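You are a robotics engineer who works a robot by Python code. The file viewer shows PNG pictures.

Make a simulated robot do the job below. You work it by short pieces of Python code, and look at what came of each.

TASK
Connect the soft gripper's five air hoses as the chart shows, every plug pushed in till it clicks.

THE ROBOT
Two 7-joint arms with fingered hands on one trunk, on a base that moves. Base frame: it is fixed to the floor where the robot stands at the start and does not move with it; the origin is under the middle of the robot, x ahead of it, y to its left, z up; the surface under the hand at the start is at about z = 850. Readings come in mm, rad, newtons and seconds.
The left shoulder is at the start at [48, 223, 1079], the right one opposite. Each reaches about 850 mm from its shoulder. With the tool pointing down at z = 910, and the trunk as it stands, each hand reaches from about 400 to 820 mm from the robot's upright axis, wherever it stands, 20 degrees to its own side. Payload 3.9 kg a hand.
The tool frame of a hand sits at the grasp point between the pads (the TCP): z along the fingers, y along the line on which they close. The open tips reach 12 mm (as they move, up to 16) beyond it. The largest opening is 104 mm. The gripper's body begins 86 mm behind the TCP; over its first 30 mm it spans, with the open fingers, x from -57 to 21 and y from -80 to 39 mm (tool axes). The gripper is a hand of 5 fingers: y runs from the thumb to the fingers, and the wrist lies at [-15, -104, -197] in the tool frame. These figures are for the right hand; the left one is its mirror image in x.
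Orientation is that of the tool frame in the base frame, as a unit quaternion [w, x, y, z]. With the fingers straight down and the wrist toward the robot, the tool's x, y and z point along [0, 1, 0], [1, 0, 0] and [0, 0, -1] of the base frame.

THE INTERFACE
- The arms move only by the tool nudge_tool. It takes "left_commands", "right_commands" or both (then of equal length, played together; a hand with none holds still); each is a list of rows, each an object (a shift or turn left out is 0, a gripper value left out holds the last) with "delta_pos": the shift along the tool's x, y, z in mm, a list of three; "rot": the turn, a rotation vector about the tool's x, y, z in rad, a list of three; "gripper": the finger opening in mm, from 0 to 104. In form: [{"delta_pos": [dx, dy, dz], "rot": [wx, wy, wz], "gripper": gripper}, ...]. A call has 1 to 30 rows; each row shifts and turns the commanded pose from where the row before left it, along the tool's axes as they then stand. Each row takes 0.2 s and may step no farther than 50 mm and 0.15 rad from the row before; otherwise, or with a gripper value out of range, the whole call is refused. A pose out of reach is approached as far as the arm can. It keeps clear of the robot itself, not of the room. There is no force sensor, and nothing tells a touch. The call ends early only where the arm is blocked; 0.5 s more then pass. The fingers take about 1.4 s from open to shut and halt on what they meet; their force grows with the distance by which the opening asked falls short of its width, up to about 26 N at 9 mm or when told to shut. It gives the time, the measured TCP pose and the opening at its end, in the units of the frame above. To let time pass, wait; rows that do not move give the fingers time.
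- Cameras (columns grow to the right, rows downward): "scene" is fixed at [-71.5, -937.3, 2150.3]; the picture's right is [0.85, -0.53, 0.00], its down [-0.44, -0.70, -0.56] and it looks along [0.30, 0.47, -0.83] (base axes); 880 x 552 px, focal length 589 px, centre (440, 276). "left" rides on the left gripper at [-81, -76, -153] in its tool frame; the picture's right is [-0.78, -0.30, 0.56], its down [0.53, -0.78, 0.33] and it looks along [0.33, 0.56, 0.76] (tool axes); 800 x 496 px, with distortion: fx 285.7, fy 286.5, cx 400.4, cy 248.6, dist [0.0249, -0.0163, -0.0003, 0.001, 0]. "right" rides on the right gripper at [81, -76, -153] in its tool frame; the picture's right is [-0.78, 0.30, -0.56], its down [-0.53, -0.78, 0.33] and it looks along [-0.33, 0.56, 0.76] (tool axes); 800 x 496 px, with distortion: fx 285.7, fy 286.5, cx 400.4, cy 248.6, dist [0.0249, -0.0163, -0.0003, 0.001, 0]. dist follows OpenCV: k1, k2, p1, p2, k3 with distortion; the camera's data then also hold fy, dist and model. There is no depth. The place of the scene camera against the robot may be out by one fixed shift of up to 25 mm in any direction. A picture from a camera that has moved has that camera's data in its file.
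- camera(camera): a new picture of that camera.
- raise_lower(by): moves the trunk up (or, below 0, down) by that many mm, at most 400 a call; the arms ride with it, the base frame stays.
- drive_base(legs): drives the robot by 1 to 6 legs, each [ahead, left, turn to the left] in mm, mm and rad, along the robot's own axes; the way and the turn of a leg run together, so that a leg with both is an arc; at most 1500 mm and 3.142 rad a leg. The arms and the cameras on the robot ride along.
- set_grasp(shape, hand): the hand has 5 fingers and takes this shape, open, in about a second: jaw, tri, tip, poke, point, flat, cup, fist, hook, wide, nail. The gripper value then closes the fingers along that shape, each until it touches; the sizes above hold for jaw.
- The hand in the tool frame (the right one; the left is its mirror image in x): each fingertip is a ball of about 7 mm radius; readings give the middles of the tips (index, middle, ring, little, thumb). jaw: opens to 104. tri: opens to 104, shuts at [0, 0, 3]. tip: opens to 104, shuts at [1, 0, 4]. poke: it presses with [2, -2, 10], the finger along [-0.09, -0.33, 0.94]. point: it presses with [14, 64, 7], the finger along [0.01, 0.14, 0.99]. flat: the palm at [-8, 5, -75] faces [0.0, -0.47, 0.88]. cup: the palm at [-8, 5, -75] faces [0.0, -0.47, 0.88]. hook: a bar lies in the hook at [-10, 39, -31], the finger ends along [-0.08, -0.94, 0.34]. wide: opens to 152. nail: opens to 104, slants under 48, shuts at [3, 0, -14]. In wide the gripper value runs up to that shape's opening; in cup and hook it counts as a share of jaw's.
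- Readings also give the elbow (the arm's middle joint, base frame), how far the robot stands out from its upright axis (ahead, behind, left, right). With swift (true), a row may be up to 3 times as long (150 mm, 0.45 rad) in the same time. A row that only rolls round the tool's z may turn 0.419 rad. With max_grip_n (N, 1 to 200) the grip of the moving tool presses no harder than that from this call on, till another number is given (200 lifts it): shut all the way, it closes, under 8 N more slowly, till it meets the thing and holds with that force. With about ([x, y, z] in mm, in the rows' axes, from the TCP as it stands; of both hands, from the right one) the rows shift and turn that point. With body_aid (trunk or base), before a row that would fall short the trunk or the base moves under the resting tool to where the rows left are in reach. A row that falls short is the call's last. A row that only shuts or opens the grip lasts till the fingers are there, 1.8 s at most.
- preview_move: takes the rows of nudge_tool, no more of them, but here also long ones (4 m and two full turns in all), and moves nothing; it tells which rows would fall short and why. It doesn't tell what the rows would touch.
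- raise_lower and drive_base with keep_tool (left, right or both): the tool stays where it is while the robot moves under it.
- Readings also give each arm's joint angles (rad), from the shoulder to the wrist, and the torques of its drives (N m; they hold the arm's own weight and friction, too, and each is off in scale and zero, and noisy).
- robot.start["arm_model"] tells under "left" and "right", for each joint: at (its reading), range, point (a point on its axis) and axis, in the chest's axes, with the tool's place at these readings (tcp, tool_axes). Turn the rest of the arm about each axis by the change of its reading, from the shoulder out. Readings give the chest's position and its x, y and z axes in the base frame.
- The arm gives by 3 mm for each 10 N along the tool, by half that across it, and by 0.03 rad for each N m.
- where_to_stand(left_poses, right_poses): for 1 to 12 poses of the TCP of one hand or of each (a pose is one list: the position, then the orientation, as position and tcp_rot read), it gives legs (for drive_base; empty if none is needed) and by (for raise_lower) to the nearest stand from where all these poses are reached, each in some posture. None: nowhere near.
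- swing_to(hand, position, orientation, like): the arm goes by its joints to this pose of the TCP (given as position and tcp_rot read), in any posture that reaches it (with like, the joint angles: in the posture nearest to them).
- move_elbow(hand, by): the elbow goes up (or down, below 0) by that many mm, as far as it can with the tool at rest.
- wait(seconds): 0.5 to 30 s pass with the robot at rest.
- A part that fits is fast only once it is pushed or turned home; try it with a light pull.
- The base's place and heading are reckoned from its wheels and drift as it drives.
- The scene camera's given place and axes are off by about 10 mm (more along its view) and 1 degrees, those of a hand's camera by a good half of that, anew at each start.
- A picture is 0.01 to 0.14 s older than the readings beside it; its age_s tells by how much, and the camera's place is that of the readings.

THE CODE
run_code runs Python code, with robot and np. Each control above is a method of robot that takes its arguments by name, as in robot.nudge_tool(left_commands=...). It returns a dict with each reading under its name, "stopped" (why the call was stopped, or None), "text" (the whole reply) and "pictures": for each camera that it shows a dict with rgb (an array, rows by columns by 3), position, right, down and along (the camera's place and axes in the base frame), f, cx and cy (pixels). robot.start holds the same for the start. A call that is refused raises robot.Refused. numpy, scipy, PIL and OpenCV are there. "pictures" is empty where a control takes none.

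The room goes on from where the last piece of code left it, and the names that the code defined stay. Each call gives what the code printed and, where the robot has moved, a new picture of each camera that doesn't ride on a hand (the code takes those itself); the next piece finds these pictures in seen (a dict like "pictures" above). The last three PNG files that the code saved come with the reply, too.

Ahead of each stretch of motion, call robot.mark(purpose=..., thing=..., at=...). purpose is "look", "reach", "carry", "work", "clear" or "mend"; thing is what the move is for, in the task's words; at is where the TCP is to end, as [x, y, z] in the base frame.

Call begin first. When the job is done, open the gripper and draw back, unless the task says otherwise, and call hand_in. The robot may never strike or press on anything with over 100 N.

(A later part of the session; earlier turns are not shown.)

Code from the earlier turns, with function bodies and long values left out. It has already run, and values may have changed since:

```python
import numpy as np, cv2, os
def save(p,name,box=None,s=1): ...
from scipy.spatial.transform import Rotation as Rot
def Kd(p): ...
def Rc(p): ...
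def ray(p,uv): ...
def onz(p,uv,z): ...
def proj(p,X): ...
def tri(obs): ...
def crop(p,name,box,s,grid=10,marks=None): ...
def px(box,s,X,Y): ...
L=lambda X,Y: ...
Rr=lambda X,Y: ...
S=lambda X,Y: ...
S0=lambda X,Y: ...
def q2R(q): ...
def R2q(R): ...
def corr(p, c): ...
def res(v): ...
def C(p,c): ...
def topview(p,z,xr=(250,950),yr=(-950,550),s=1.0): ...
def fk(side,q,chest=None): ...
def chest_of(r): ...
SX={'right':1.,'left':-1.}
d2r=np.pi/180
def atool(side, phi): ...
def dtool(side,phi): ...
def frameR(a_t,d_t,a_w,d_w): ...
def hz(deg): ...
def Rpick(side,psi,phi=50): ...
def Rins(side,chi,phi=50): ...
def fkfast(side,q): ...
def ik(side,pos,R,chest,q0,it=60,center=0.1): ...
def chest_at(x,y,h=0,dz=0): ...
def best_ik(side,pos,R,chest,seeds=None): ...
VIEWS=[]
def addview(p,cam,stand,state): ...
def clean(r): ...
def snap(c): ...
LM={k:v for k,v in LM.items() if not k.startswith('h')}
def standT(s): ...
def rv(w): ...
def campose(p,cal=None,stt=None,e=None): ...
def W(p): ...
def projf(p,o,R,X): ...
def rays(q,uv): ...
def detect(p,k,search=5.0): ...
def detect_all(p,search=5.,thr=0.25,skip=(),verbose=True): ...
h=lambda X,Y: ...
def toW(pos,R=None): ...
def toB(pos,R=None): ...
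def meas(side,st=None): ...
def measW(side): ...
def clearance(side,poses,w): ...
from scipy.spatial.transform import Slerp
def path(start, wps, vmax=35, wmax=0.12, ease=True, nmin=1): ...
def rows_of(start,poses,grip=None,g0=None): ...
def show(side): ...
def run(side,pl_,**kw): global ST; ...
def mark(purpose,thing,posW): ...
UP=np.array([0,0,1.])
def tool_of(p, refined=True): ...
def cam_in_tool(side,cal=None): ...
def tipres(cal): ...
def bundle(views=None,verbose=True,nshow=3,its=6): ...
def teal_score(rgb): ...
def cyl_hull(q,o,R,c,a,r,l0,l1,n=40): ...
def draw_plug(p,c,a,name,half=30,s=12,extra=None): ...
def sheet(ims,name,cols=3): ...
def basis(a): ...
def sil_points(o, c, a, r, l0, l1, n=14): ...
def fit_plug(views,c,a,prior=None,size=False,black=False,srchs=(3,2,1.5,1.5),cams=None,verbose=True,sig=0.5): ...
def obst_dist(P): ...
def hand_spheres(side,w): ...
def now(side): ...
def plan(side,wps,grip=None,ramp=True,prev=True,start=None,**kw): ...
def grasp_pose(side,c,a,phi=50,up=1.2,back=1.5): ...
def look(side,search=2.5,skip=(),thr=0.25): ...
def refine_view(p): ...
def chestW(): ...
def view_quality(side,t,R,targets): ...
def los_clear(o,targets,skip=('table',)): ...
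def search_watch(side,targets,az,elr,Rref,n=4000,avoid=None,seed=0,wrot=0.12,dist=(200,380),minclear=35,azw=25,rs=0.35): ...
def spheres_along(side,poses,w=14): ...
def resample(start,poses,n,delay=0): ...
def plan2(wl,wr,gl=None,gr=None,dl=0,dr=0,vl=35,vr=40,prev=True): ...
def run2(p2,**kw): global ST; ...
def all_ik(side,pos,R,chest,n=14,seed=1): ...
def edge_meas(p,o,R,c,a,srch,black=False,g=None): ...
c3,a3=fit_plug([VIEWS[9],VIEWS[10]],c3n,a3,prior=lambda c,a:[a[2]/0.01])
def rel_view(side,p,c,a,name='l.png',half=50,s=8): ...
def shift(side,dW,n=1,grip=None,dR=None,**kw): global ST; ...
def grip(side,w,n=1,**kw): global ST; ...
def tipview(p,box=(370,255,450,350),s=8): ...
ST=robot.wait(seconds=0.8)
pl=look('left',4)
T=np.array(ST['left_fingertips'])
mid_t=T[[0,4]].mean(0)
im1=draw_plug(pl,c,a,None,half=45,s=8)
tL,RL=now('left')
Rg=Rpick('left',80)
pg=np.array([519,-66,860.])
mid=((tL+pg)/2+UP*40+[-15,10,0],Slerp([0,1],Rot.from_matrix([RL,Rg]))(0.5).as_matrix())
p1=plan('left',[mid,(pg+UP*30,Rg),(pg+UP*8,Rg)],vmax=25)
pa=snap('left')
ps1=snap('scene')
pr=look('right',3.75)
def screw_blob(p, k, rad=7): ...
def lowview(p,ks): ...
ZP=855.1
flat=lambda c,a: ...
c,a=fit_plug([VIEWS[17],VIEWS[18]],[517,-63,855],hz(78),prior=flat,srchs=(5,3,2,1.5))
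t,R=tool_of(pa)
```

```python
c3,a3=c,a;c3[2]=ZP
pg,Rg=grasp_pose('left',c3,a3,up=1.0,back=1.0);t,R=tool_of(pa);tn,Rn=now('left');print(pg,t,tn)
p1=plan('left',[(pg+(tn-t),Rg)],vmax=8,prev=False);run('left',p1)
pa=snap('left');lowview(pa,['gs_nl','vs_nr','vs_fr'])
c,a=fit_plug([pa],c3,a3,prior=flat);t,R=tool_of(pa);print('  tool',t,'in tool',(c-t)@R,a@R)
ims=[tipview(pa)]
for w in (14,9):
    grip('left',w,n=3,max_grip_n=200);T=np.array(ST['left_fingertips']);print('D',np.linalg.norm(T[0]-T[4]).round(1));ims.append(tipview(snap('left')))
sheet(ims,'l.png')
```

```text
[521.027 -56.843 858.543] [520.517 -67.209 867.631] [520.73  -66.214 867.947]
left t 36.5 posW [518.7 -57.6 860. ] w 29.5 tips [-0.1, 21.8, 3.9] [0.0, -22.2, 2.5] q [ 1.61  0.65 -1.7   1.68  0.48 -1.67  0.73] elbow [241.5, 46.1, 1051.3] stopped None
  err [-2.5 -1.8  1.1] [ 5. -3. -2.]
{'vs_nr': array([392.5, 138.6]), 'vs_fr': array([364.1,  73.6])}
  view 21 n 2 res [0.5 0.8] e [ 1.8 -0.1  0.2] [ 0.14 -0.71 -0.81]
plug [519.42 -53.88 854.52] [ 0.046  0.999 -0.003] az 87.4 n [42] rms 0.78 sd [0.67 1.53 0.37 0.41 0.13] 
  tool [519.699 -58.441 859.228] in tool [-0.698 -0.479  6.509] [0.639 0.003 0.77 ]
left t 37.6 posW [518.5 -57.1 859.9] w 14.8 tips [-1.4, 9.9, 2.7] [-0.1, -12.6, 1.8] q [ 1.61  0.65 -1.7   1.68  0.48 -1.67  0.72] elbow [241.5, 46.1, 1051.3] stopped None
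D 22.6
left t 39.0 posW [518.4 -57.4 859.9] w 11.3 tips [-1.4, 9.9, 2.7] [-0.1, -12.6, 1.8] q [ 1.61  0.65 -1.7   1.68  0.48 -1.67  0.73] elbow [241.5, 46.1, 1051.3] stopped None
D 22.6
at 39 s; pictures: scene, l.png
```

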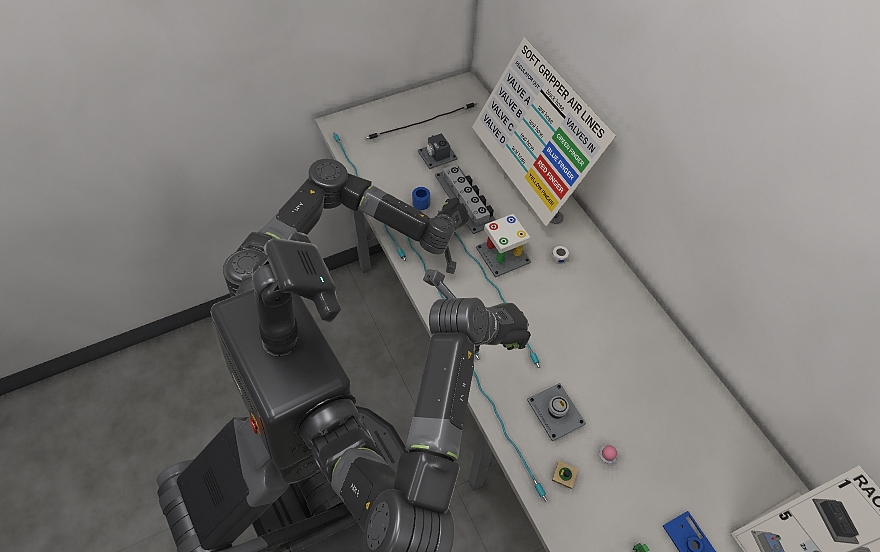

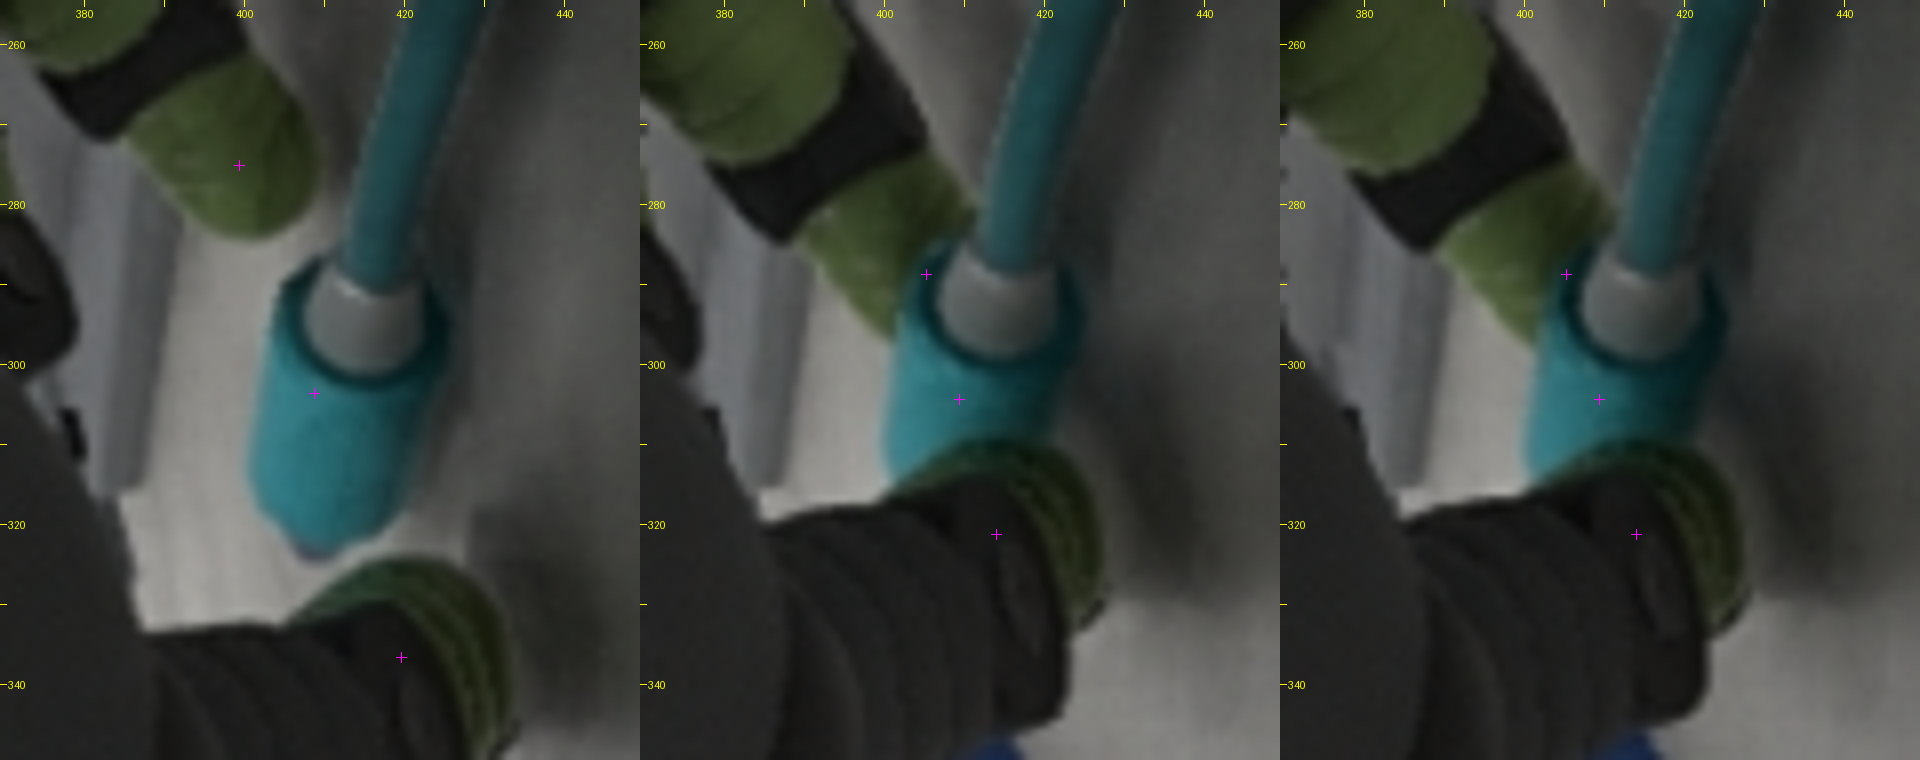

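```python
def dist_tips(side):
    T=np.array(ST[side+'_fingertips']);return np.linalg.norm(T[0]-T[4]).round(1)
t,R=now('left');dn=[float(v) for v in R.T@np.array([0,0,-2.8])]
ST=robot.nudge_tool(left_commands=[{'gripper':20},{'delta_pos':dn},{},{'gripper':9},{},{}]);show('left');print(dist_tips('left'),now('left')[0])
p_a=snap('left')
mark('carry','teal hose plug to valve D',LM['D']+UP*40)
shift('left',[0,0,28],4);print(dist_tips('left'));p_b=snap('left')
ST=robot.wait(seconds=2);show('left');p_c=snap('left')
sheet([tipview(p) for p in (p_a,p_b,p_c)],'l.png')
```

```text
left t 41.6 posW [518.6 -57.7 859.1] w 13.1 tips [0.5, 10.4, 3.1] [0.9, -11.4, 1.1] q [ 1.61  0.65 -1.7   1.68  0.47 -1.67  0.73] elbow [242.4, 47.9, 1052.4] stopped None
21.9 [519.476 -58.709 860.17 ]
left t 43.1 posW [518.6 -56.7 883.8] w 14.7 tips [-0.9, 11.4, 3.5] [0.0, -12.8, 2.2] q [ 1.65  0.66 -1.68  1.7   0.51 -1.69  0.7 ] elbow [238.8, 50.2, 1062.8] stopped None
  moved [ 0.94  3.29 24.16] turn [-3.  9. -2.] now [520.4 -55.4 884.3] tq [16.67, 0.38, 6.37, -0.3, -1.02, -0.08, 0.0]
24.3
left t 45.4 posW [518.7 -56.7 883.8] w 13.5 tips [-0.7, 10.9, 4.4] [0.0, -12.8, 2.2] q [ 1.65  0.66 -1.68  1.7   0.51 -1.69  0.7 ] elbow [238.8, 50.2, 1062.8] stopped None
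at 45 s; pictures: scene, l.png
```

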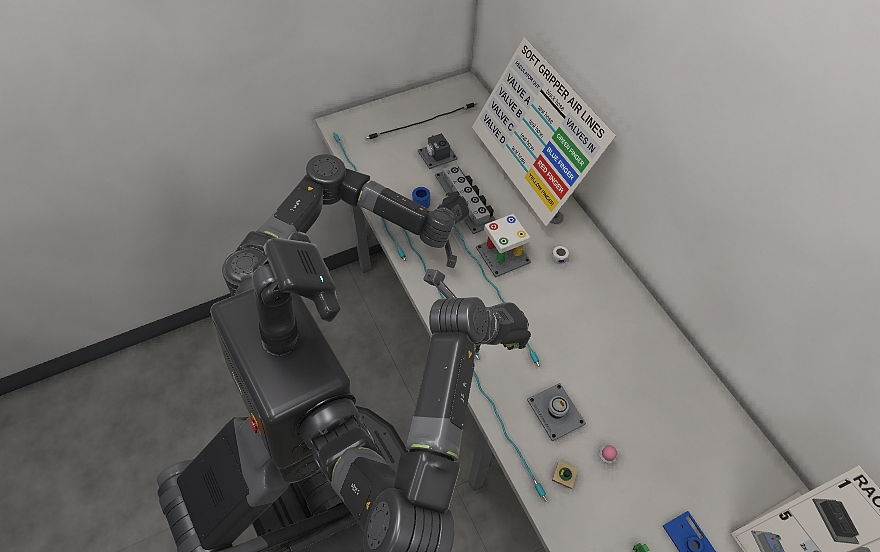

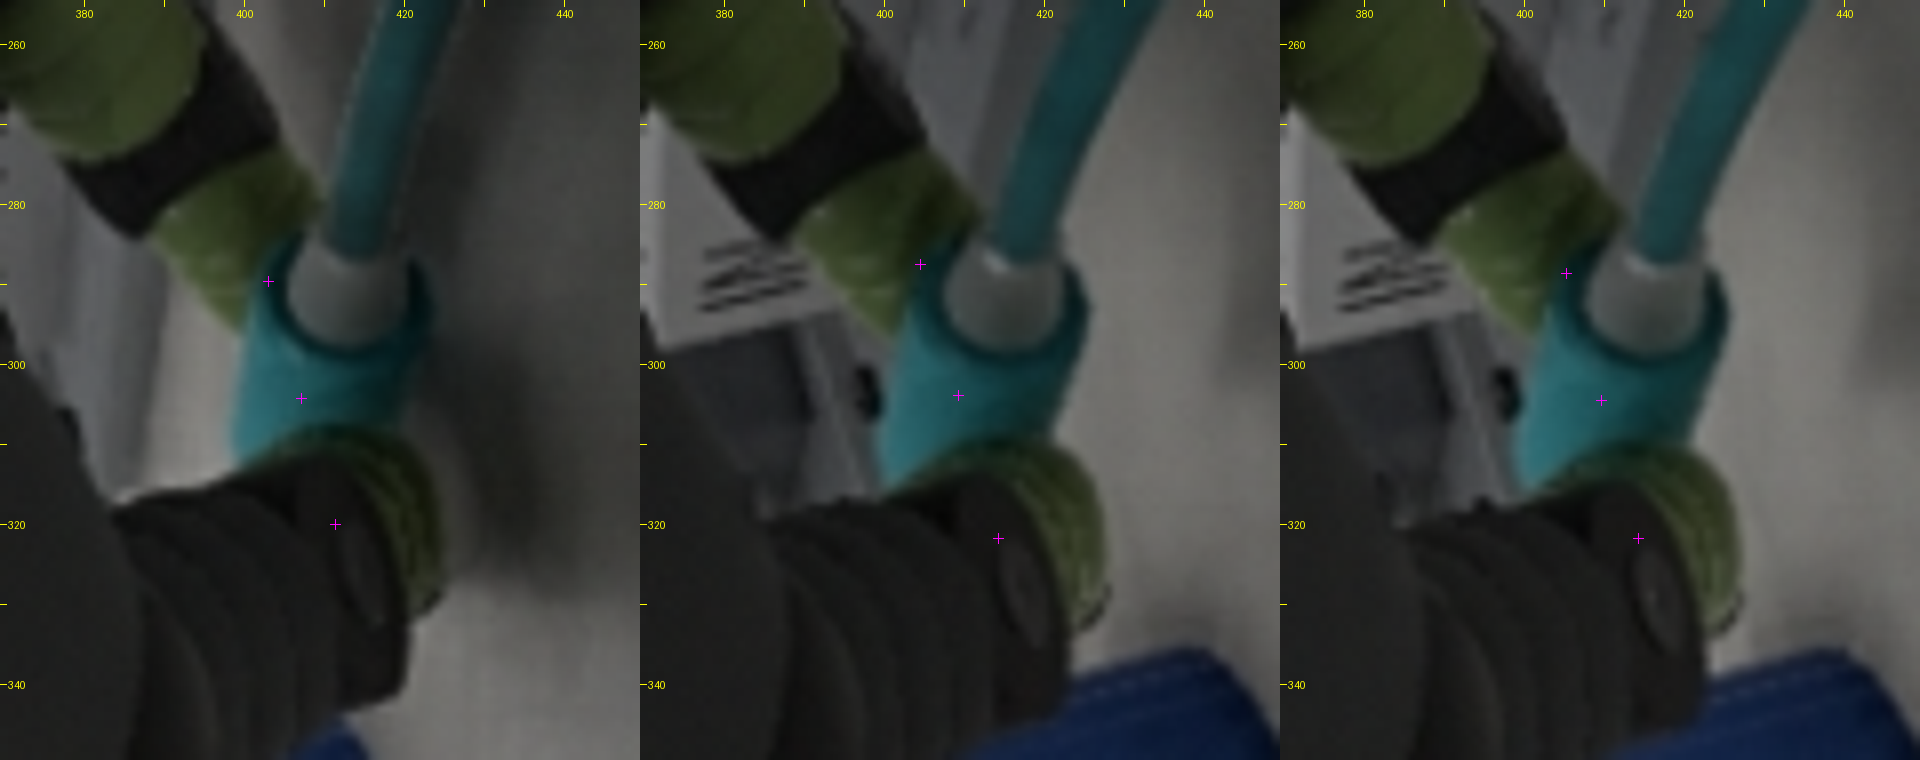

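```python
def Rpt(side,psi,th,phi=50):
    return frameR(atool(side,phi),dtool(side,phi),np.cos(th*d2r)*hz(psi)-np.sin(th*d2r)*UP,-np.sin(th*d2r)*hz(psi)-np.cos(th*d2r)*UP)
def carry_wps(side,t0,psi0,target,chi,gap=14,phi=50,lift=12,front=None):
    psi1=chi+180
    while psi1-psi0>180: psi1-=360
    while psi1-psi0<-180: psi1+=360
    Rf=Rins(side,chi,phi);hov=target+UP*(12.5+12+gap)-Rf@np.array([0,-0.5,5.]);w=[]
    for fp,fz,fy,th in[(0.1,0.25,0.35,14),(0.35,0.7,0.72,40),(0.75,1.0,0.95,70)]:
        p=t0+(hov-t0)*fp;p[2]=t0[2]+(hov[2]+lift-t0[2])*fz;w.append((p,Rpt(side,psi0+(psi1-psi0)*fy,th,phi)))
    return w+[(hov,Rf)]
tL,RL=now('left');cw=carry_wps('left',tL,87,LM['D'],-35)
pc=plan('left',cw,vmax=22,wmax=0.115)
q=np.array(ST['left_joint angles']);ch=chestW()
for p,R in pc[1][::2]:
    q,err,marg,pts=ik('left',p,R,ch,q,it=25);print(q.round(2),round(err,1),pts[3].round(0),pts[5].round(0))
```

```text
left 19 rows; clearance {'table': (28.6, 0, 0), 'valves': (31.6, 3, 2), 'stand': (24.5, 4, 15)}
every row is in reach
[ 1.68  0.64 -1.7   1.66  0.56 -1.68  0.73] 0.0 [ 241.   51. 1071.] [ 416. -193. 1028.]
[ 1.73  0.6  -1.71  1.56  0.69 -1.71  0.86] 0.0 [ 249.   39. 1085.] [ 439. -194. 1049.]
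[ 1.79  0.56 -1.73  1.46  0.84 -1.7   0.99] 0.0 [ 254.   29. 1102.] [ 462. -189. 1073.]
[ 1.84  0.57 -1.74  1.41  0.94 -1.66  1.15] 0.0 [ 251.   32. 1115.] [ 471. -176. 1095.]
[ 1.87  0.58 -1.73  1.37  1.03 -1.62  1.3 ] 0.0 [ 248.   34. 1124.] [ 479. -162. 1115.]
[ 1.87  0.62 -1.7   1.39  1.05 -1.57  1.46] 0.0 [ 242.   45. 1124.] [ 475. -148. 1127.]
[ 1.85  0.66 -1.64  1.44  1.02 -1.49  1.64] 0.0 [ 234.   57. 1118.] [ 466. -138. 1131.]
[ 1.79  0.7  -1.57  1.49  0.95 -1.42  1.84] 0.0 [ 229.   67. 1104.] [ 457. -131. 1124.]
[ 1.68  0.76 -1.48  1.57  0.79 -1.31  2.02] 0.0 [ 218.   82. 1075.] [ 441. -122. 1097.]
[ 1.55  0.78 -1.38  1.61  0.65 -1.24  2.12] 0.0 [ 212.   86. 1046.] [ 434. -119. 1073.]
at 45 s; pictures: scene
```

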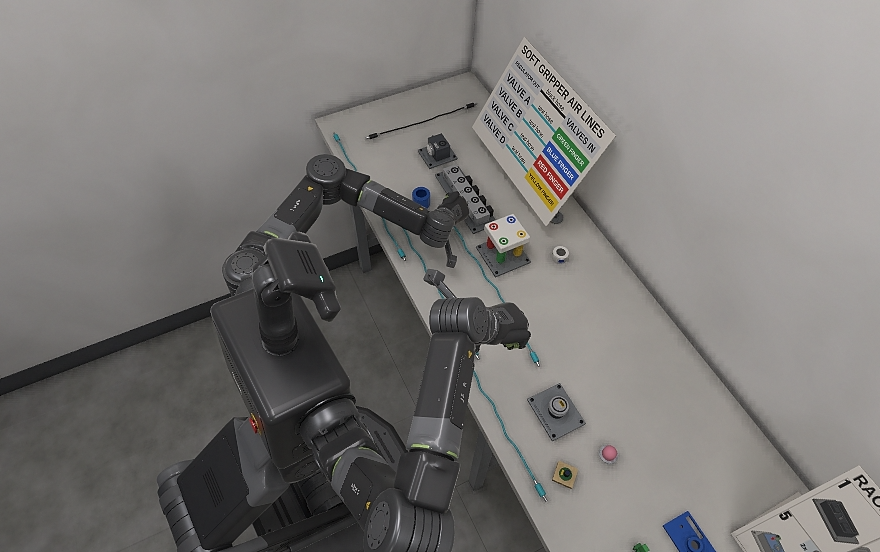

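```python
def carry_wps(side,t0,psi0,target,chi,gap=14,phi=50,lift=10,fps=(-0.08,-0.02,0.35)):
    psi1=chi+180
    while psi1-psi0>180: psi1-=360
    while psi1-psi0<-180: psi1+=360
    Rf=Rins(side,chi,phi);hov=target+UP*(12.5+12+gap)-Rf@np.array([0,-0.5,5.]);w=[]
    for fp,(fz,fy,th) in zip(fps,[(0.25,0.35,14),(0.7,0.72,40),(1.0,0.95,72)]):
        p=t0+(hov-t0)*fp;p[2]=t0[2]+(hov[2]+lift-t0[2])*fz;w.append((p,Rpt(side,psi0+(psi1-psi0)*fy,th,phi)))
    return w+[(hov,Rf)]
cw=carry_wps('left',tL,87,LM['D'],-35)
pc=plan('left',cw,vmax=22,wmax=0.115);run('left',pc);print(dist_tips('left'))
pl=look('left',4);refine_view(pl)
save(pl,'l.png',None,2);sheet([tipview(p_c),tipview(pl)],'s.png')
```

```text
left 19 rows; clearance {'table': (28.6, 0, 0), 'valves': (32.2, 18, 0), 'stand': (39.7, 4, 15)}
every row is in reach
left t 49.7 posW [ 604.8 -113.1  932.5] w 9.2 tips [-0.8, 12.3, 3.9] [-0.8, -12.2, 2.9] q [ 1.35  0.73 -1.08  1.62  0.53 -1.34  1.98] elbow [214.7, 70.3, 999.9] stopped None
  err [-1.9 -0.2  1.4] [ 6.  0. -1.]
24.5
27 left OUT:0.09(0.1,4.3) blue:0.04(0.5,1.0) vs_nr:0.05(0.2,1.8) rs_nr:0.30(-0.4,3.6) rs_fr:0.26(0.3,3.4) vs_fr:0.06(0.4,2.2) gs_fl:0.09(0.6,1.5)
  view 27 n 7 res [0.4 0.2 0.9 0.1 0.6 1.3 0.3] e [-2.4  1.8  1.3] [1.06 0.87 0.58]
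at 50 s; pictures: scene, l.png, s.png
```

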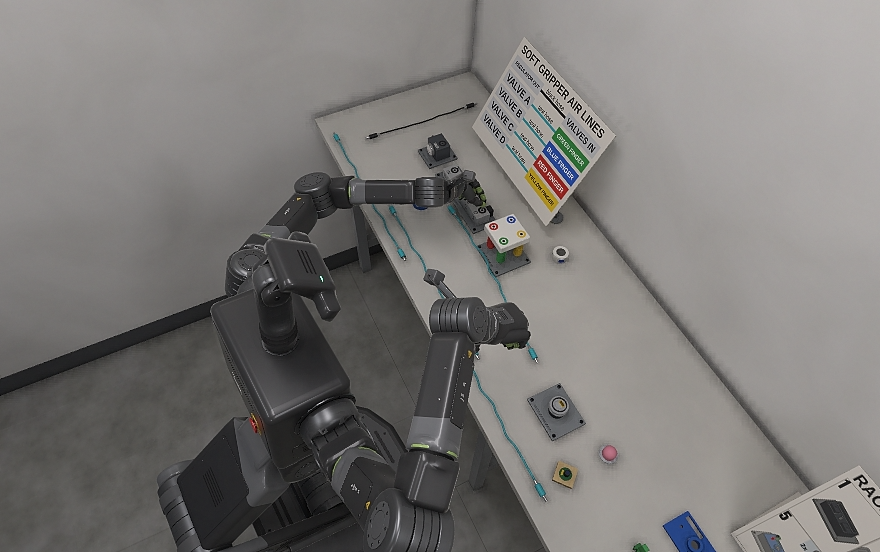

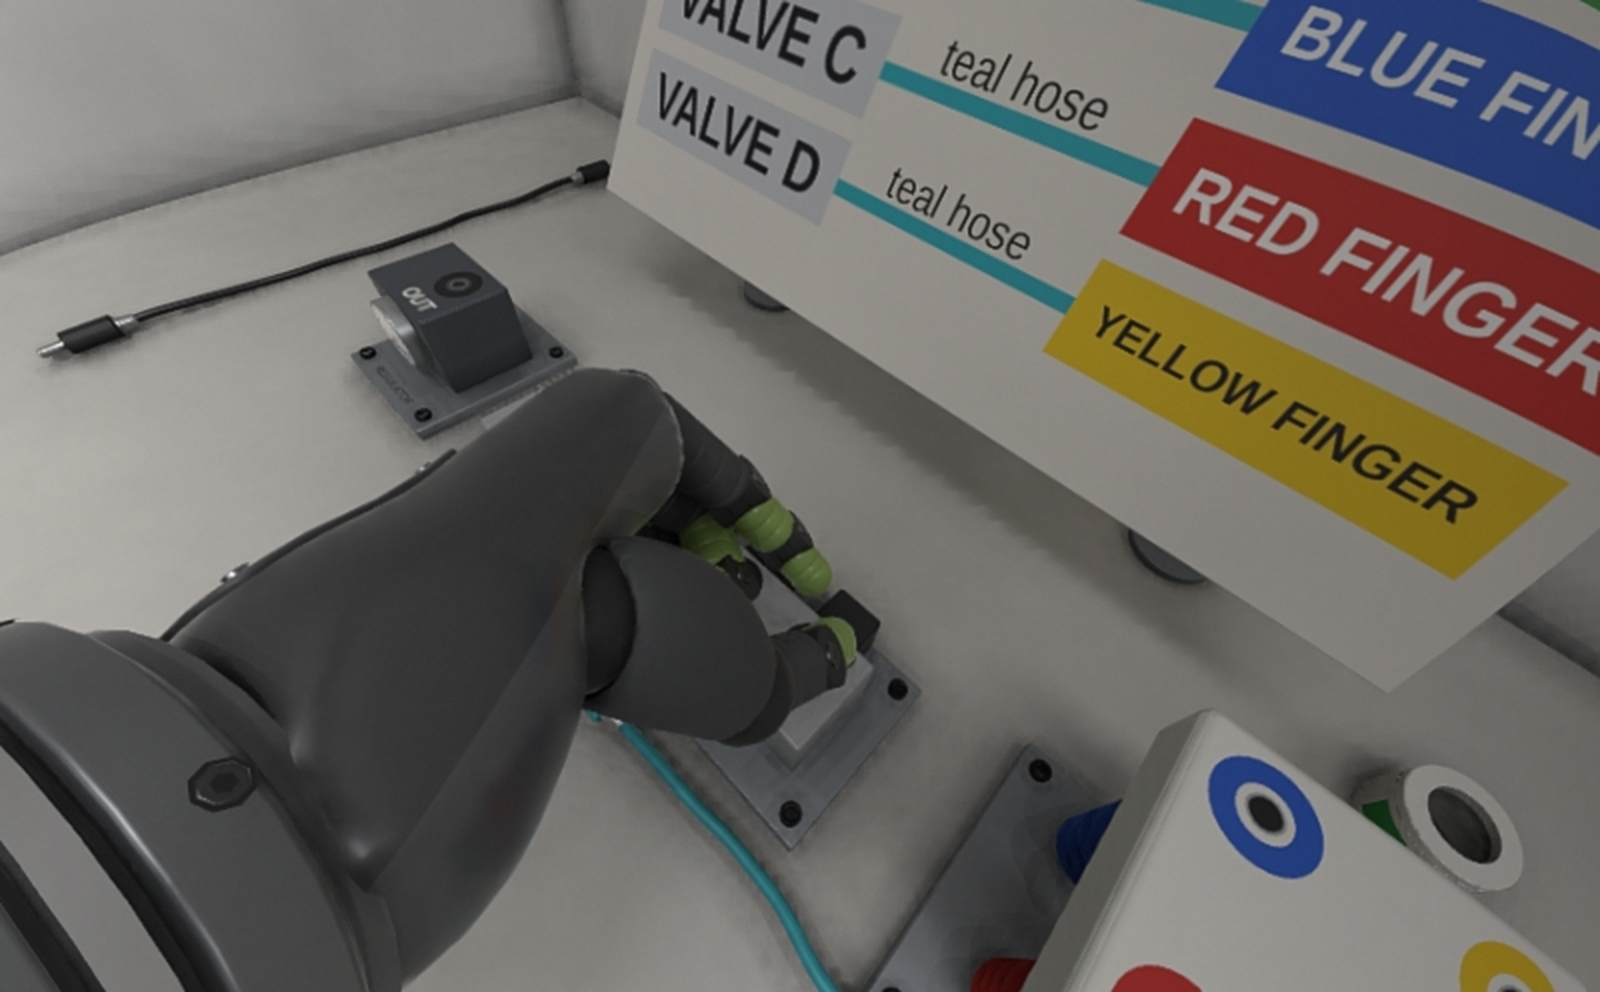

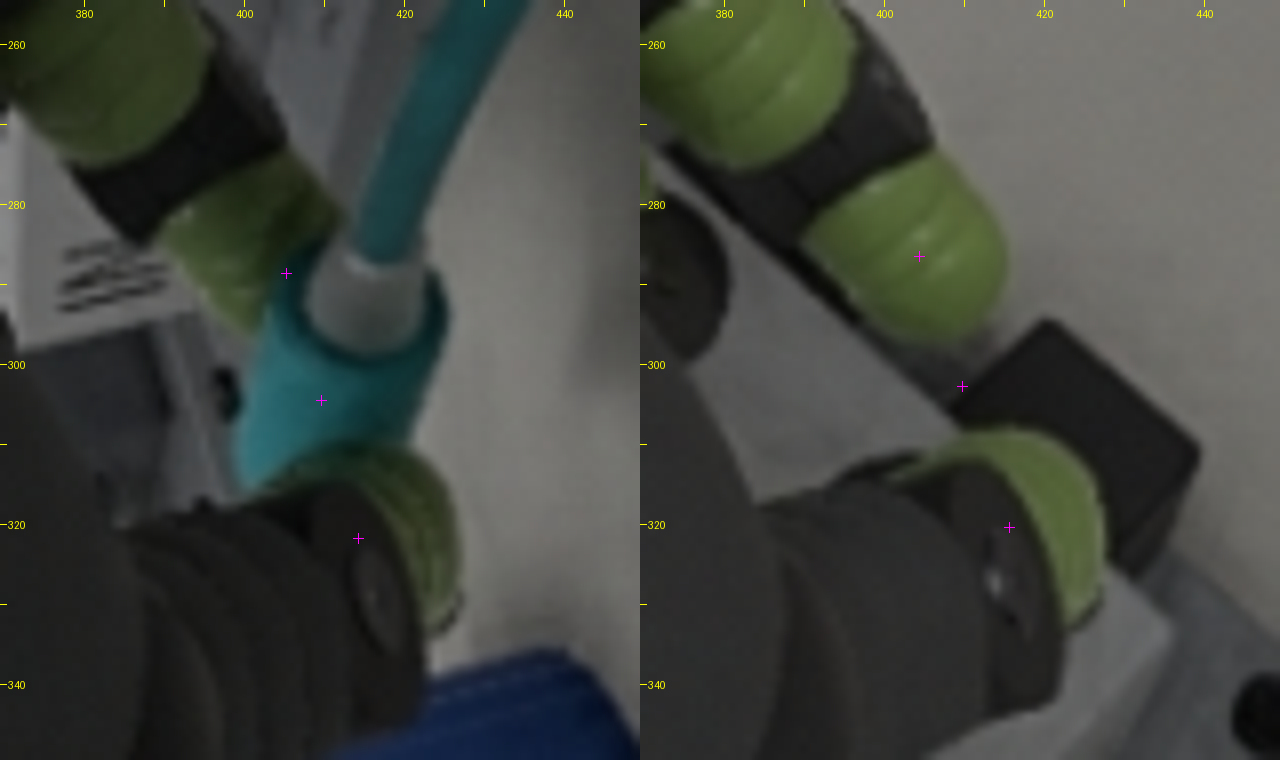

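```python
bundle(nshow=2)
ps1=snap('scene');pr=look('right',3.75);refine_view(pr)
crop(pr,'r.png',(0,0,400,300),3);crop(ps1,'s.png',(410,170,510,270),10)
def atP(side,phi): return np.array([SX[side]*np.cos(phi*d2r),0,np.sin(phi*d2r)])
def dtP(side,phi): return np.array([-SX[side]*np.sin(phi*d2r),0,np.cos(phi*d2r)])
def RP(side,psi,th,phi=15):
    return frameR(atP(side,phi),dtP(side,phi),np.cos(th*d2r)*hz(psi)-np.sin(th*d2r)*UP,-np.sin(th*d2r)*hz(psi)-np.cos(th*d2r)*UP)
def RPi(side,chi,phi=15): return RP(side,chi+180,90,phi)
for st in [(-80,-350),(-80,-150),(-80,50)]:
    ch=chest_at(*st);print('stand',st)
    for n,pos,R in [('h3a',(540,-80,858),RP('right',84,0)),('h4a',(345,-303,858),RP('right',84,0)),('h2a',(410,37,858),RP('right',84,0)),('D0',LM['D']+UP*14,RPi('right',0,18)),('D-30',LM['D']+UP*14,RPi('right',-30,18)),('A-20',LM['A']+UP*14,RPi('right',-20,18))]:
        o=all_ik('right',pos,R,ch,n=6)
        print(n,[(q.round(2).tolist(),round(m,2),pts[3].round(0).tolist()) for q,m,pts in o[:2]])
```

```text
left [ 0.5  3.  -5.2] [-5.96  0.17  7.61] sd [0.39 0.49 0.65]
right [-2.  -7.3 -0.2] [ 2.7   1.06 -0.37] sd [0.78 0.72 1.12]
stand [-2.418  7.182  0.004] D [ 608.6 -114.9  889.4]; red [ 565.4 -221.2  959.5]; vs_nr [ 567.7 -140.8  858.2]; pitch [42.06 52.03 52.07]
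21 left 2 rms 0.4 bad [] e [ 0.9 -0.2  0.2] [-0.2  -0.27 -0.36]
27 left 7 rms 0.4 bad [] e [-1.4  1.   0.7] [0.44 0.77 0.42]
29 right D:0.07(0.7,-0.1) red:0.05(0.7,-0.1) blue:0.06(0.6,-0.1) yellow:0.06(0.6,-0.1) green:0.05(0.6,-0.0) vs_nr:0.23(0.8,-0.0) gs_nl:0.26(0.5,-0.0) gs_nr:0.07(0.6,0.1) gs_fr:0.13(0.5,-0.1) ts_nl:0.03(0.4,0.4) ts_fl:0.07(0.5,0.1) ts_nr:0.08(0.4,0.5) ts_fr:0.08(0.4,0.4)
  view 29 n 13 res [0.2 0.3 0.1 0.  0.3 0.1 0.2 0.2 0.2 0.3 0.2 0.2 0.3] e [ 0.1 -0.2 -0.7] [ 0.14  0.36 -0.44]
stand (-80, -350)
h3a []
h4a [([1.62, 0.32, -1.61, 2.12, 0.78, -1.56, 2.01], np.float64(0.4), [284.0, -656.0, 1052.0])]
h2a []
D0 [([1.45, -0.22, -1.49, 0.88, 0.18, -0.47, -0.19], np.float64(0.18), [273.0, -480.0, 1001.0])]
D-30 []
A-20 []
stand (-80, -150)
h3a [([1.51, 0.15, -1.39, 1.33, 0.79, -1.26, 1.41], np.float64(0.55), [290.0, -402.0, 1019.0]), ([1.22, 0.03, -0.94, 1.33, 0.44, -1.46, 1.13], np.float64(0.43), [265.0, -365.0, 938.0])]
h4a [([0.61, 0.57, -0.41, 2.39, 0.56, -1.82, 1.0], np.float64(0.12), [113.0, -543.0, 838.0]), ([1.32, 1.03, -1.28, 2.39, 0.79, -1.37, 1.55], np.float64(0.12), [141.0, -644.0, 1014.0])]
h2a [([1.58, -0.1, -1.55, 1.51, 0.77, -1.47, 1.82], np.float64(0.3), [290.0, -320.0, 1039.0])]
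D0 [([1.46, 0.39, -1.53, 1.48, 0.21, -0.45, -0.17], np.float64(0.79), [270.0, -478.0, 1005.0]), ([1.17, 0.32, -1.1, 1.48, 0.43, -0.55, -0.77], np.float64(0.72), [246.0, -458.0, 926.0])]
D-30 [([1.39, 0.12, -1.46, 1.38, -0.03, -1.11, 0.05], np.float64(0.52), [281.0, -393.0, 981.0]), ([1.09, 0.02, -1.01, 1.38, -0.25, -1.06, -0.34], np.float64(0.42), [242.0, -361.0, 898.0])]
A-20 [([1.43, -0.18, -1.48, 0.98, 0.0, -0.86, 0.01], np.float64(0.22), [275.0, -294.0, 994.0])]
stand (-80, 50)
h3a [([1.45, 0.67, -1.31, 1.62, 0.92, -1.15, 1.18], np.float64(0.85), [230.0, -361.0, 1016.0]), ([0.93, 0.25, -0.39, 1.62, 0.4, -1.58, 0.64], np.float64(0.43), [209.0, -245.0, 868.0])]
h4a [([0.06, 1.08, 0.27, 2.19, 1.1, -1.32, 0.64], np.float64(0.33), [-24.0, -464.0, 928.0]), ([1.06, 1.63, -1.08, 2.19, 1.22, -0.79, 0.9], np.float64(0.33), [-29.0, -501.0, 1088.0])]
h2a [([1.51, 0.51, -1.47, 2.03, 0.76, -1.45, 1.71], np.float64(0.49), [258.0, -317.0, 1024.0]), ([0.86, 0.18, -0.72, 2.03, 0.29, -1.83, 1.06], np.float64(0.17), [194.0, -220.0, 845.0])]
D0 [([1.43, 0.85, -1.48, 1.59, 0.93, -0.15, -0.91], np.float64(0.93), [190.0, -407.0, 1018.0]), ([1.58, 0.85, -1.71, 1.59, 0.22, -0.08, -0.1], np.float64(0.86), [197.0, -406.0, 1048.0])]
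D-30 [([1.34, 0.67, -1.39, 1.7, 0.03, -0.89, -0.0], np.float64(0.81), [222.0, -360.0, 987.0]), ([0.79, 0.31, -0.52, 1.7, 0.03, -0.91, -0.84], np.float64(0.71), [174.0, -264.0, 840.0])]
A-20 [([1.38, 0.41, -1.43, 1.54, 0.05, -0.82, -0.05], np.float64(0.82), [261.0, -287.0, 984.0]), ([0.96, 0.21, -0.78, 1.54, 0.03, -0.84, -0.72], np.float64(0.61), [216.0, -227.0, 870.0])]
at 50 s; pictures: r.png, s.png
```

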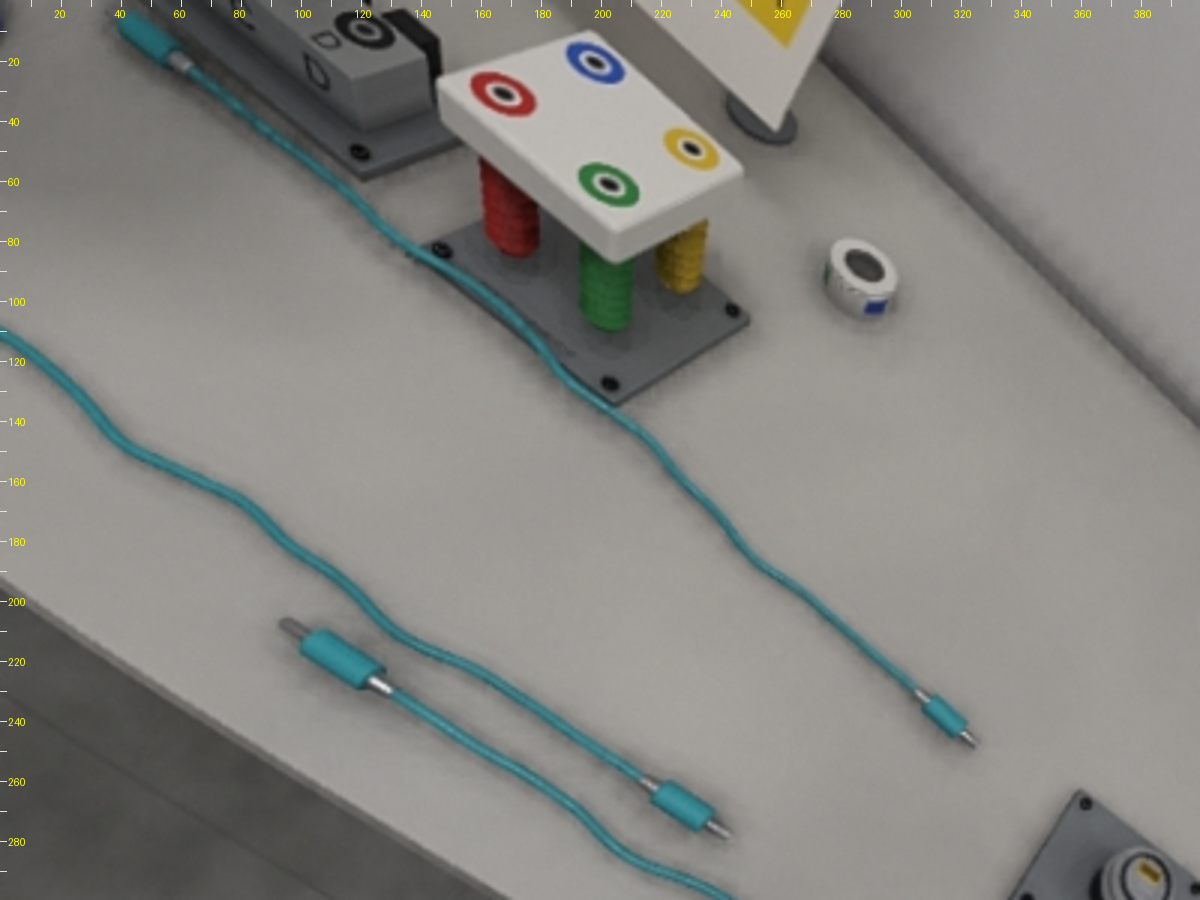

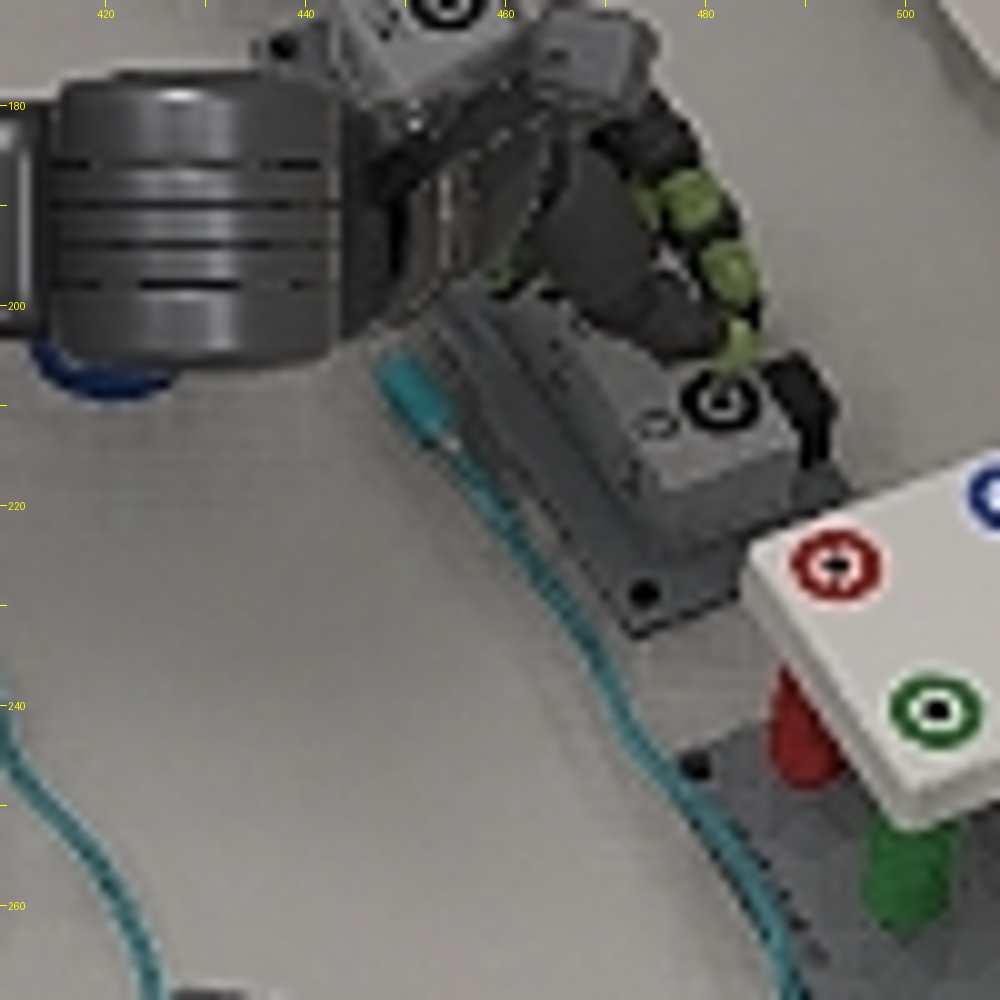

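```python
ZP=LM['vs_nr'][2]-2.3;ZT=ZP-6.8;print(ZP)
c0=onz(W(pr),(48.5,12.5),ZP);print(c0)
c3,a3=fit_plug([pr],c0,hz(84),prior=flat)
ex=(LM['IN']-LM['D']);ex[2]=0;ex/=np.linalg.norm(ex);ef=np.cross(ex,UP);print(ex,ef,'plug from D',(c3-LM['D'])@ef,(c3-LM['D'])@ex)
tv=topview(W(VIEWS[9]),LM['D'][2],(540,660),(-190,-20),8);tv2=topview(W(VIEWS[9]),LM['vs_nr'][2]-1.3,(540,660),(-190,-20),8)
for nm,uv,z in [('block front',h(877,727),LM['D'][2]),('block back',h(868,618),LM['D'][2]),('plate front',h(912,801),LM['vs_nr'][2]-1.3)]:
    X=onz(W(VIEWS[9]),uv,z);print(nm,(X-LM['D'])@ef,(X-LM['D'])@ex)
for nm,uv in [('nl',h(1240,740)),('nr',h(1553,728)),('fl',h(1122,462))]:
    X=onz(W(VIEWS[9]),uv,LM['red'][2]);print(nm,(X-LM['red'])@ef,(X-LM['red'])@ex)
Rr_=Rpt('left',172,90,80)
a0=c3+ef*19+UP*10;G2=np.array([0,0,3.3])
wp=[(a0+UP*25-Rr_@G2,Rr_),(a0-Rr_@G2,Rr_)]
p1=plan('left',wp,grip=2,vmax=22)
print(Rr_,ik('left',*wp[1],chestW(),ST['left_joint angles'])[:3])
```

```text
855.9484020624722
[551.998 -46.219 855.948]
plug [552.83 -48.47 855.95] [ 0.042  0.999 -0.   ] az 87.6 n [35] rms 0.48 sd [0.22 0.52 0.15 0.53 0.22] 
[0.102 0.995 0.   ] [ 0.995 -0.102  0.   ] plug from D -62.31677468153144 60.34432756778638
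block front -27.752452918410057 -19.6991877346253
block back 12.564618307826489 -20.3397266123694
plate front -45.39922683842269 -36.95690101855426
nl -16.966074867482135 20.255446706923763
nr -15.597472224211565 -65.55828579466927
fl 67.26993960932337 17.463440093074166
left 9 rows; clearance {'table': (9.1, 8, 0), 'valves': (8.2, 8, 2), 'ring': (20.7, 8, 7)}
every row is in reach
[[-0.975  0.139  0.172]
 [ 0.137  0.99  -0.024]
 [-0.174  0.    -0.985]] (array([ 1.688,  0.544, -1.61 ,  1.218,  0.937, -1.717,  2.123]), np.float64(3.7758557706248154e-13), np.float64(0.2900198541364709))
at 50 s; pictures: scene
```

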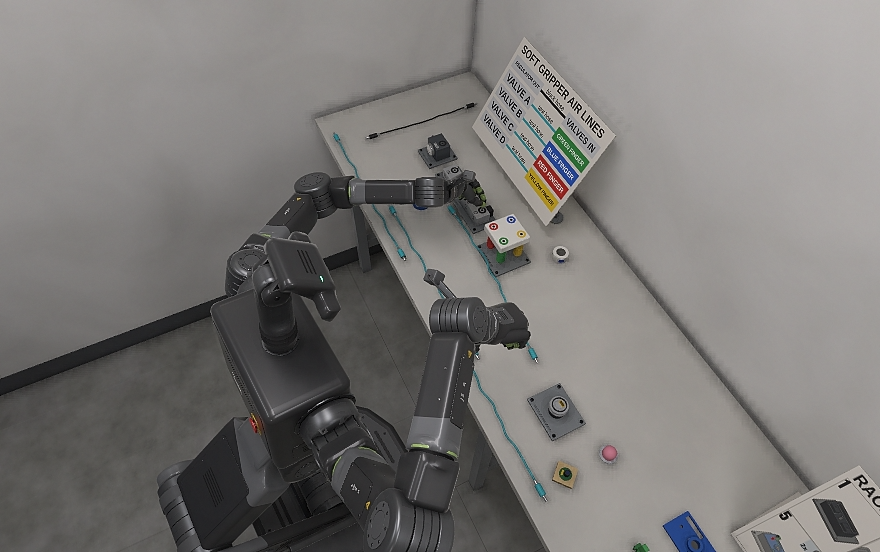

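```python
Rr_=Rpt('left',172,90,86);b=c3-ex*4-Rr_@G2
wp=[(b+ef*16+UP*45,Rr_),(b+ef*14+UP*9,Rr_)]
p1=plan('left',wp,grip=2,vmax=22)
mark('mend','teal hose plug lying against the valve plate',wp[-1][0]);run('left',p1)
t,R=now('left');print(t-wp[-1][0])
pa=snap('left');crop(pa,'l.png',(300,200,560,420),4,marks=proj(W(pa),[c3]))
```

```text
left 10 rows; clearance {'table': (8.1, 9, 0), 'valves': (10.4, 9, 3), 'ring': (24.1, 9, 7)}
every row is in reach
left t 52.2 posW [563.9 -56.3 868.3] w 0.2 tips [-2.1, 1.7, 3.9] [3.3, -5.1, 2.0] q [ 1.51  0.47 -1.24  1.14  0.67 -1.91  1.91] elbow [266.2, -1.3, 1025.6] stopped None
  err [-2.2 -2.4  0.1] [-1. -4.  3.]
[-3.84  -0.227 -0.124]
at 53 s; pictures: scene, l.png
```

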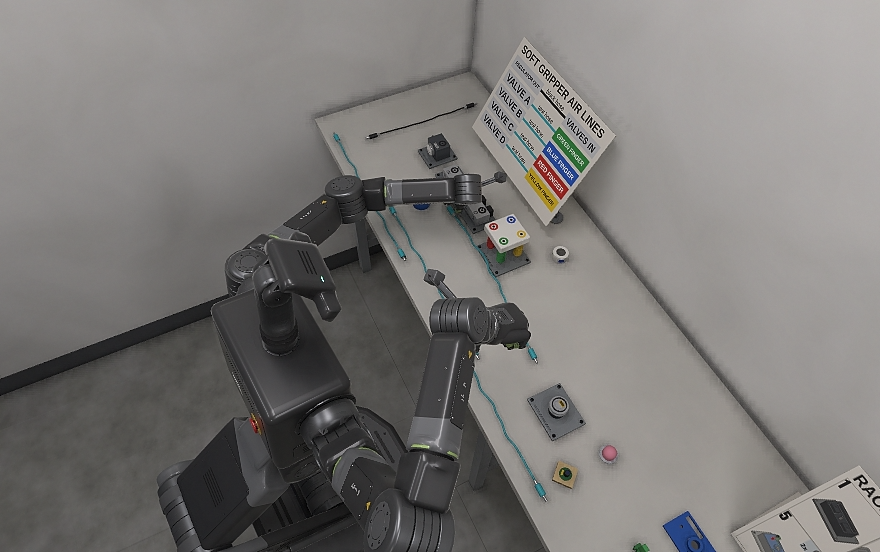

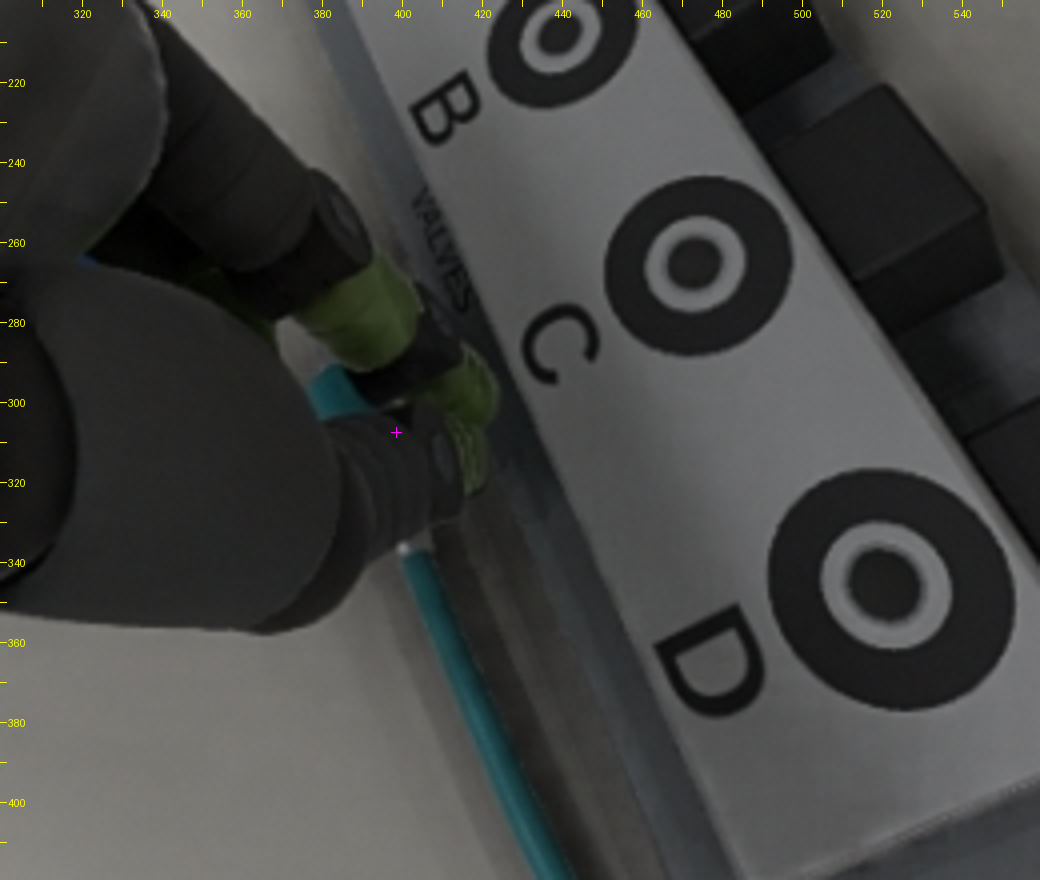

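```python
t,R=now('left')
wp=[(t-ef*1-UP*5,R),(t-ef*12-UP*6.5,R),(t-ef*33-ex*6-UP*6.5,R),(t-ef*29-ex*6+UP*15,R),(t-ef*25-ex*6+UP*60,R)]
p1=plan('left',wp,vmax=13);run('left',p1)
pa=look('left',3.75);refine_view(pa);save(pa,'l.png',None,2)
GT=np.array([0,0,3.5])
poses=[(LM[k]+UP*z-RPi('right',-25,18)@GT,RPi('right',-25,18)) for k in 'DCBA' for z in(14,60)]+[(np.array(p),RP('right',84,th)) for p in[(520,-50,860),(410,37,860),(520,-50,940),(410,37,940)] for th in(0,45)]
av=spheres_along('right',poses,30)
tg=[LM[k]+UP*z for k in 'DCBA' for z in(0,45)]
allres=[]
for Rref in (Rins('left',-85),Rpick('left',90,0),Rins('left',-120)):
    allres+=search_watch('left',tg,-85,(22,45),Rref,avoid=av,n=2500,dist=(200,330),azw=25,rs=0.35,minclear=40,wrot=0.05)
allres.sort(key=lambda o:o[0]);ch=chest_at(-80,50)
for o in allres[:8]:
    q,err,marg,pts=best_ik('left',o[1],o[2],ch)
    print(round(o[0],2),o[1].round(0),'z',o[2][:,2].round(2),'y',o[2][:,1].round(2),'mm/px,el,az',np.round(o[3][:3],2),o[3][3].round(0),'clear',round(o[4]),'ik',round(err,1),round(marg,2),pts[3].round(0))
```

```text
left 10 rows; clearance {'table': (2.3, 2, 0), 'valves': (14.6, 0, 3), 'ring': (16.7, 2, 7)}
every row is in reach
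left t 55.7 posW [540.2 -59.3 927.7] w 0.2 tips [-4.1, -5.7, 0.7] [6.9, 3.1, -0.1] q [ 1.7   0.55 -1.42  1.27  0.9  -1.98  2.  ] elbow [261.6, 18.1, 1082.4] stopped None
  err [ 2.7 -1.7 -1.2] [-1.  1.  2.]
31 left OUT:0.11(-2.3,-0.1) IN:0.03(-2.1,0.7) A:0.02(-2.1,0.9) B:0.03(-2.1,1.1) C:0.02(-2.1,1.4) D:0.03(-2.0,1.7) vs_nr:0.07(-1.6,2.0) rs_nl:0.29(-2.3,0.4) rs_fr:0.29(-2.5,0.5) vs_fl:0.21(-2.3,0.8) vs_fr:0.06(-2.0,1.9) gs_fl:0.10(-2.1,2.2)
  view 31 n 12 res [0.1 0.2 0.3 0.3 0.4 0.5 0.9 0.5 0.1 0.2 0.6 0.4] e [ 0.4  1.  -0. ] [ 1.41 -0.23 -2.32]
0.87 [684. 144. 986.] z [ 0.15 -0.34 -0.93] y [ 0.86 -0.41  0.29] mm/px,el,az [  0.83  43.97 -75.36] [ 562.  163. 1123.] clear 58 ik 0.0 0.66 [ 287.  349. 1071.]
0.88 [680.  96. 981.] z [ 0.23 -0.43 -0.87] y [ 0.75 -0.49  0.44] mm/px,el,az [  0.85  42.42 -68.65] [ 545.  140. 1097.] clear 57 ik 0.0 0.68 [ 287.  346. 1048.]
0.88 [652. 147. 999.] z [ 0.41 -0.7  -0.58] y [0.89 0.17 0.42] mm/px,el,az [  0.86  37.14 -65.83] [ 511.  188. 1109.] clear 73 ik 0.0 1.04 [ 237.  454. 1027.]
0.91 [657. 148. 962.] z [-0.01 -0.63 -0.77] y [ 0.97  0.18 -0.16] mm/px,el,az [  0.9   45.15 -87.08] [ 605.  174. 1136.] clear 46 ik 0.0 0.77 [ 279.  375. 1054.]
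0.94 [634. 150. 968.] z [ 0.07 -0.33 -0.94] y [ 0.91 -0.37  0.2 ] mm/px,el,az [  0.91  41.58 -66.42] [ 526.  162. 1116.] clear 47 ik 0.0 0.86 [ 269.  402. 1058.]
0.94 [ 670.   98. 1040.] z [ 0.33 -0.68 -0.66] y [ 0.78 -0.19  0.59] mm/px,el,az [  0.91  43.38 -65.99] [ 524.  162. 1130.] clear 97 ik 0.0 0.85 [ 268.  398. 1034.]
0.95 [692.  81. 965.] z [ 0.29 -0.34 -0.89] y [ 0.39 -0.81  0.44] mm/px,el,az [  0.9   34.78 -72.69] [ 554.  156. 1060.] clear 45 ik 13.3 0.3 [ 296.  280. 1065.]
0.96 [632. 148. 984.] z [ 0.2  -0.49 -0.85] y [ 0.94 -0.16  0.32] mm/px,el,az [  0.93  40.72 -63.91] [ 512.  169. 1121.] clear 60 ik 0.0 0.98 [ 251.  437. 1049.]
at 56 s; pictures: scene, l.png
```

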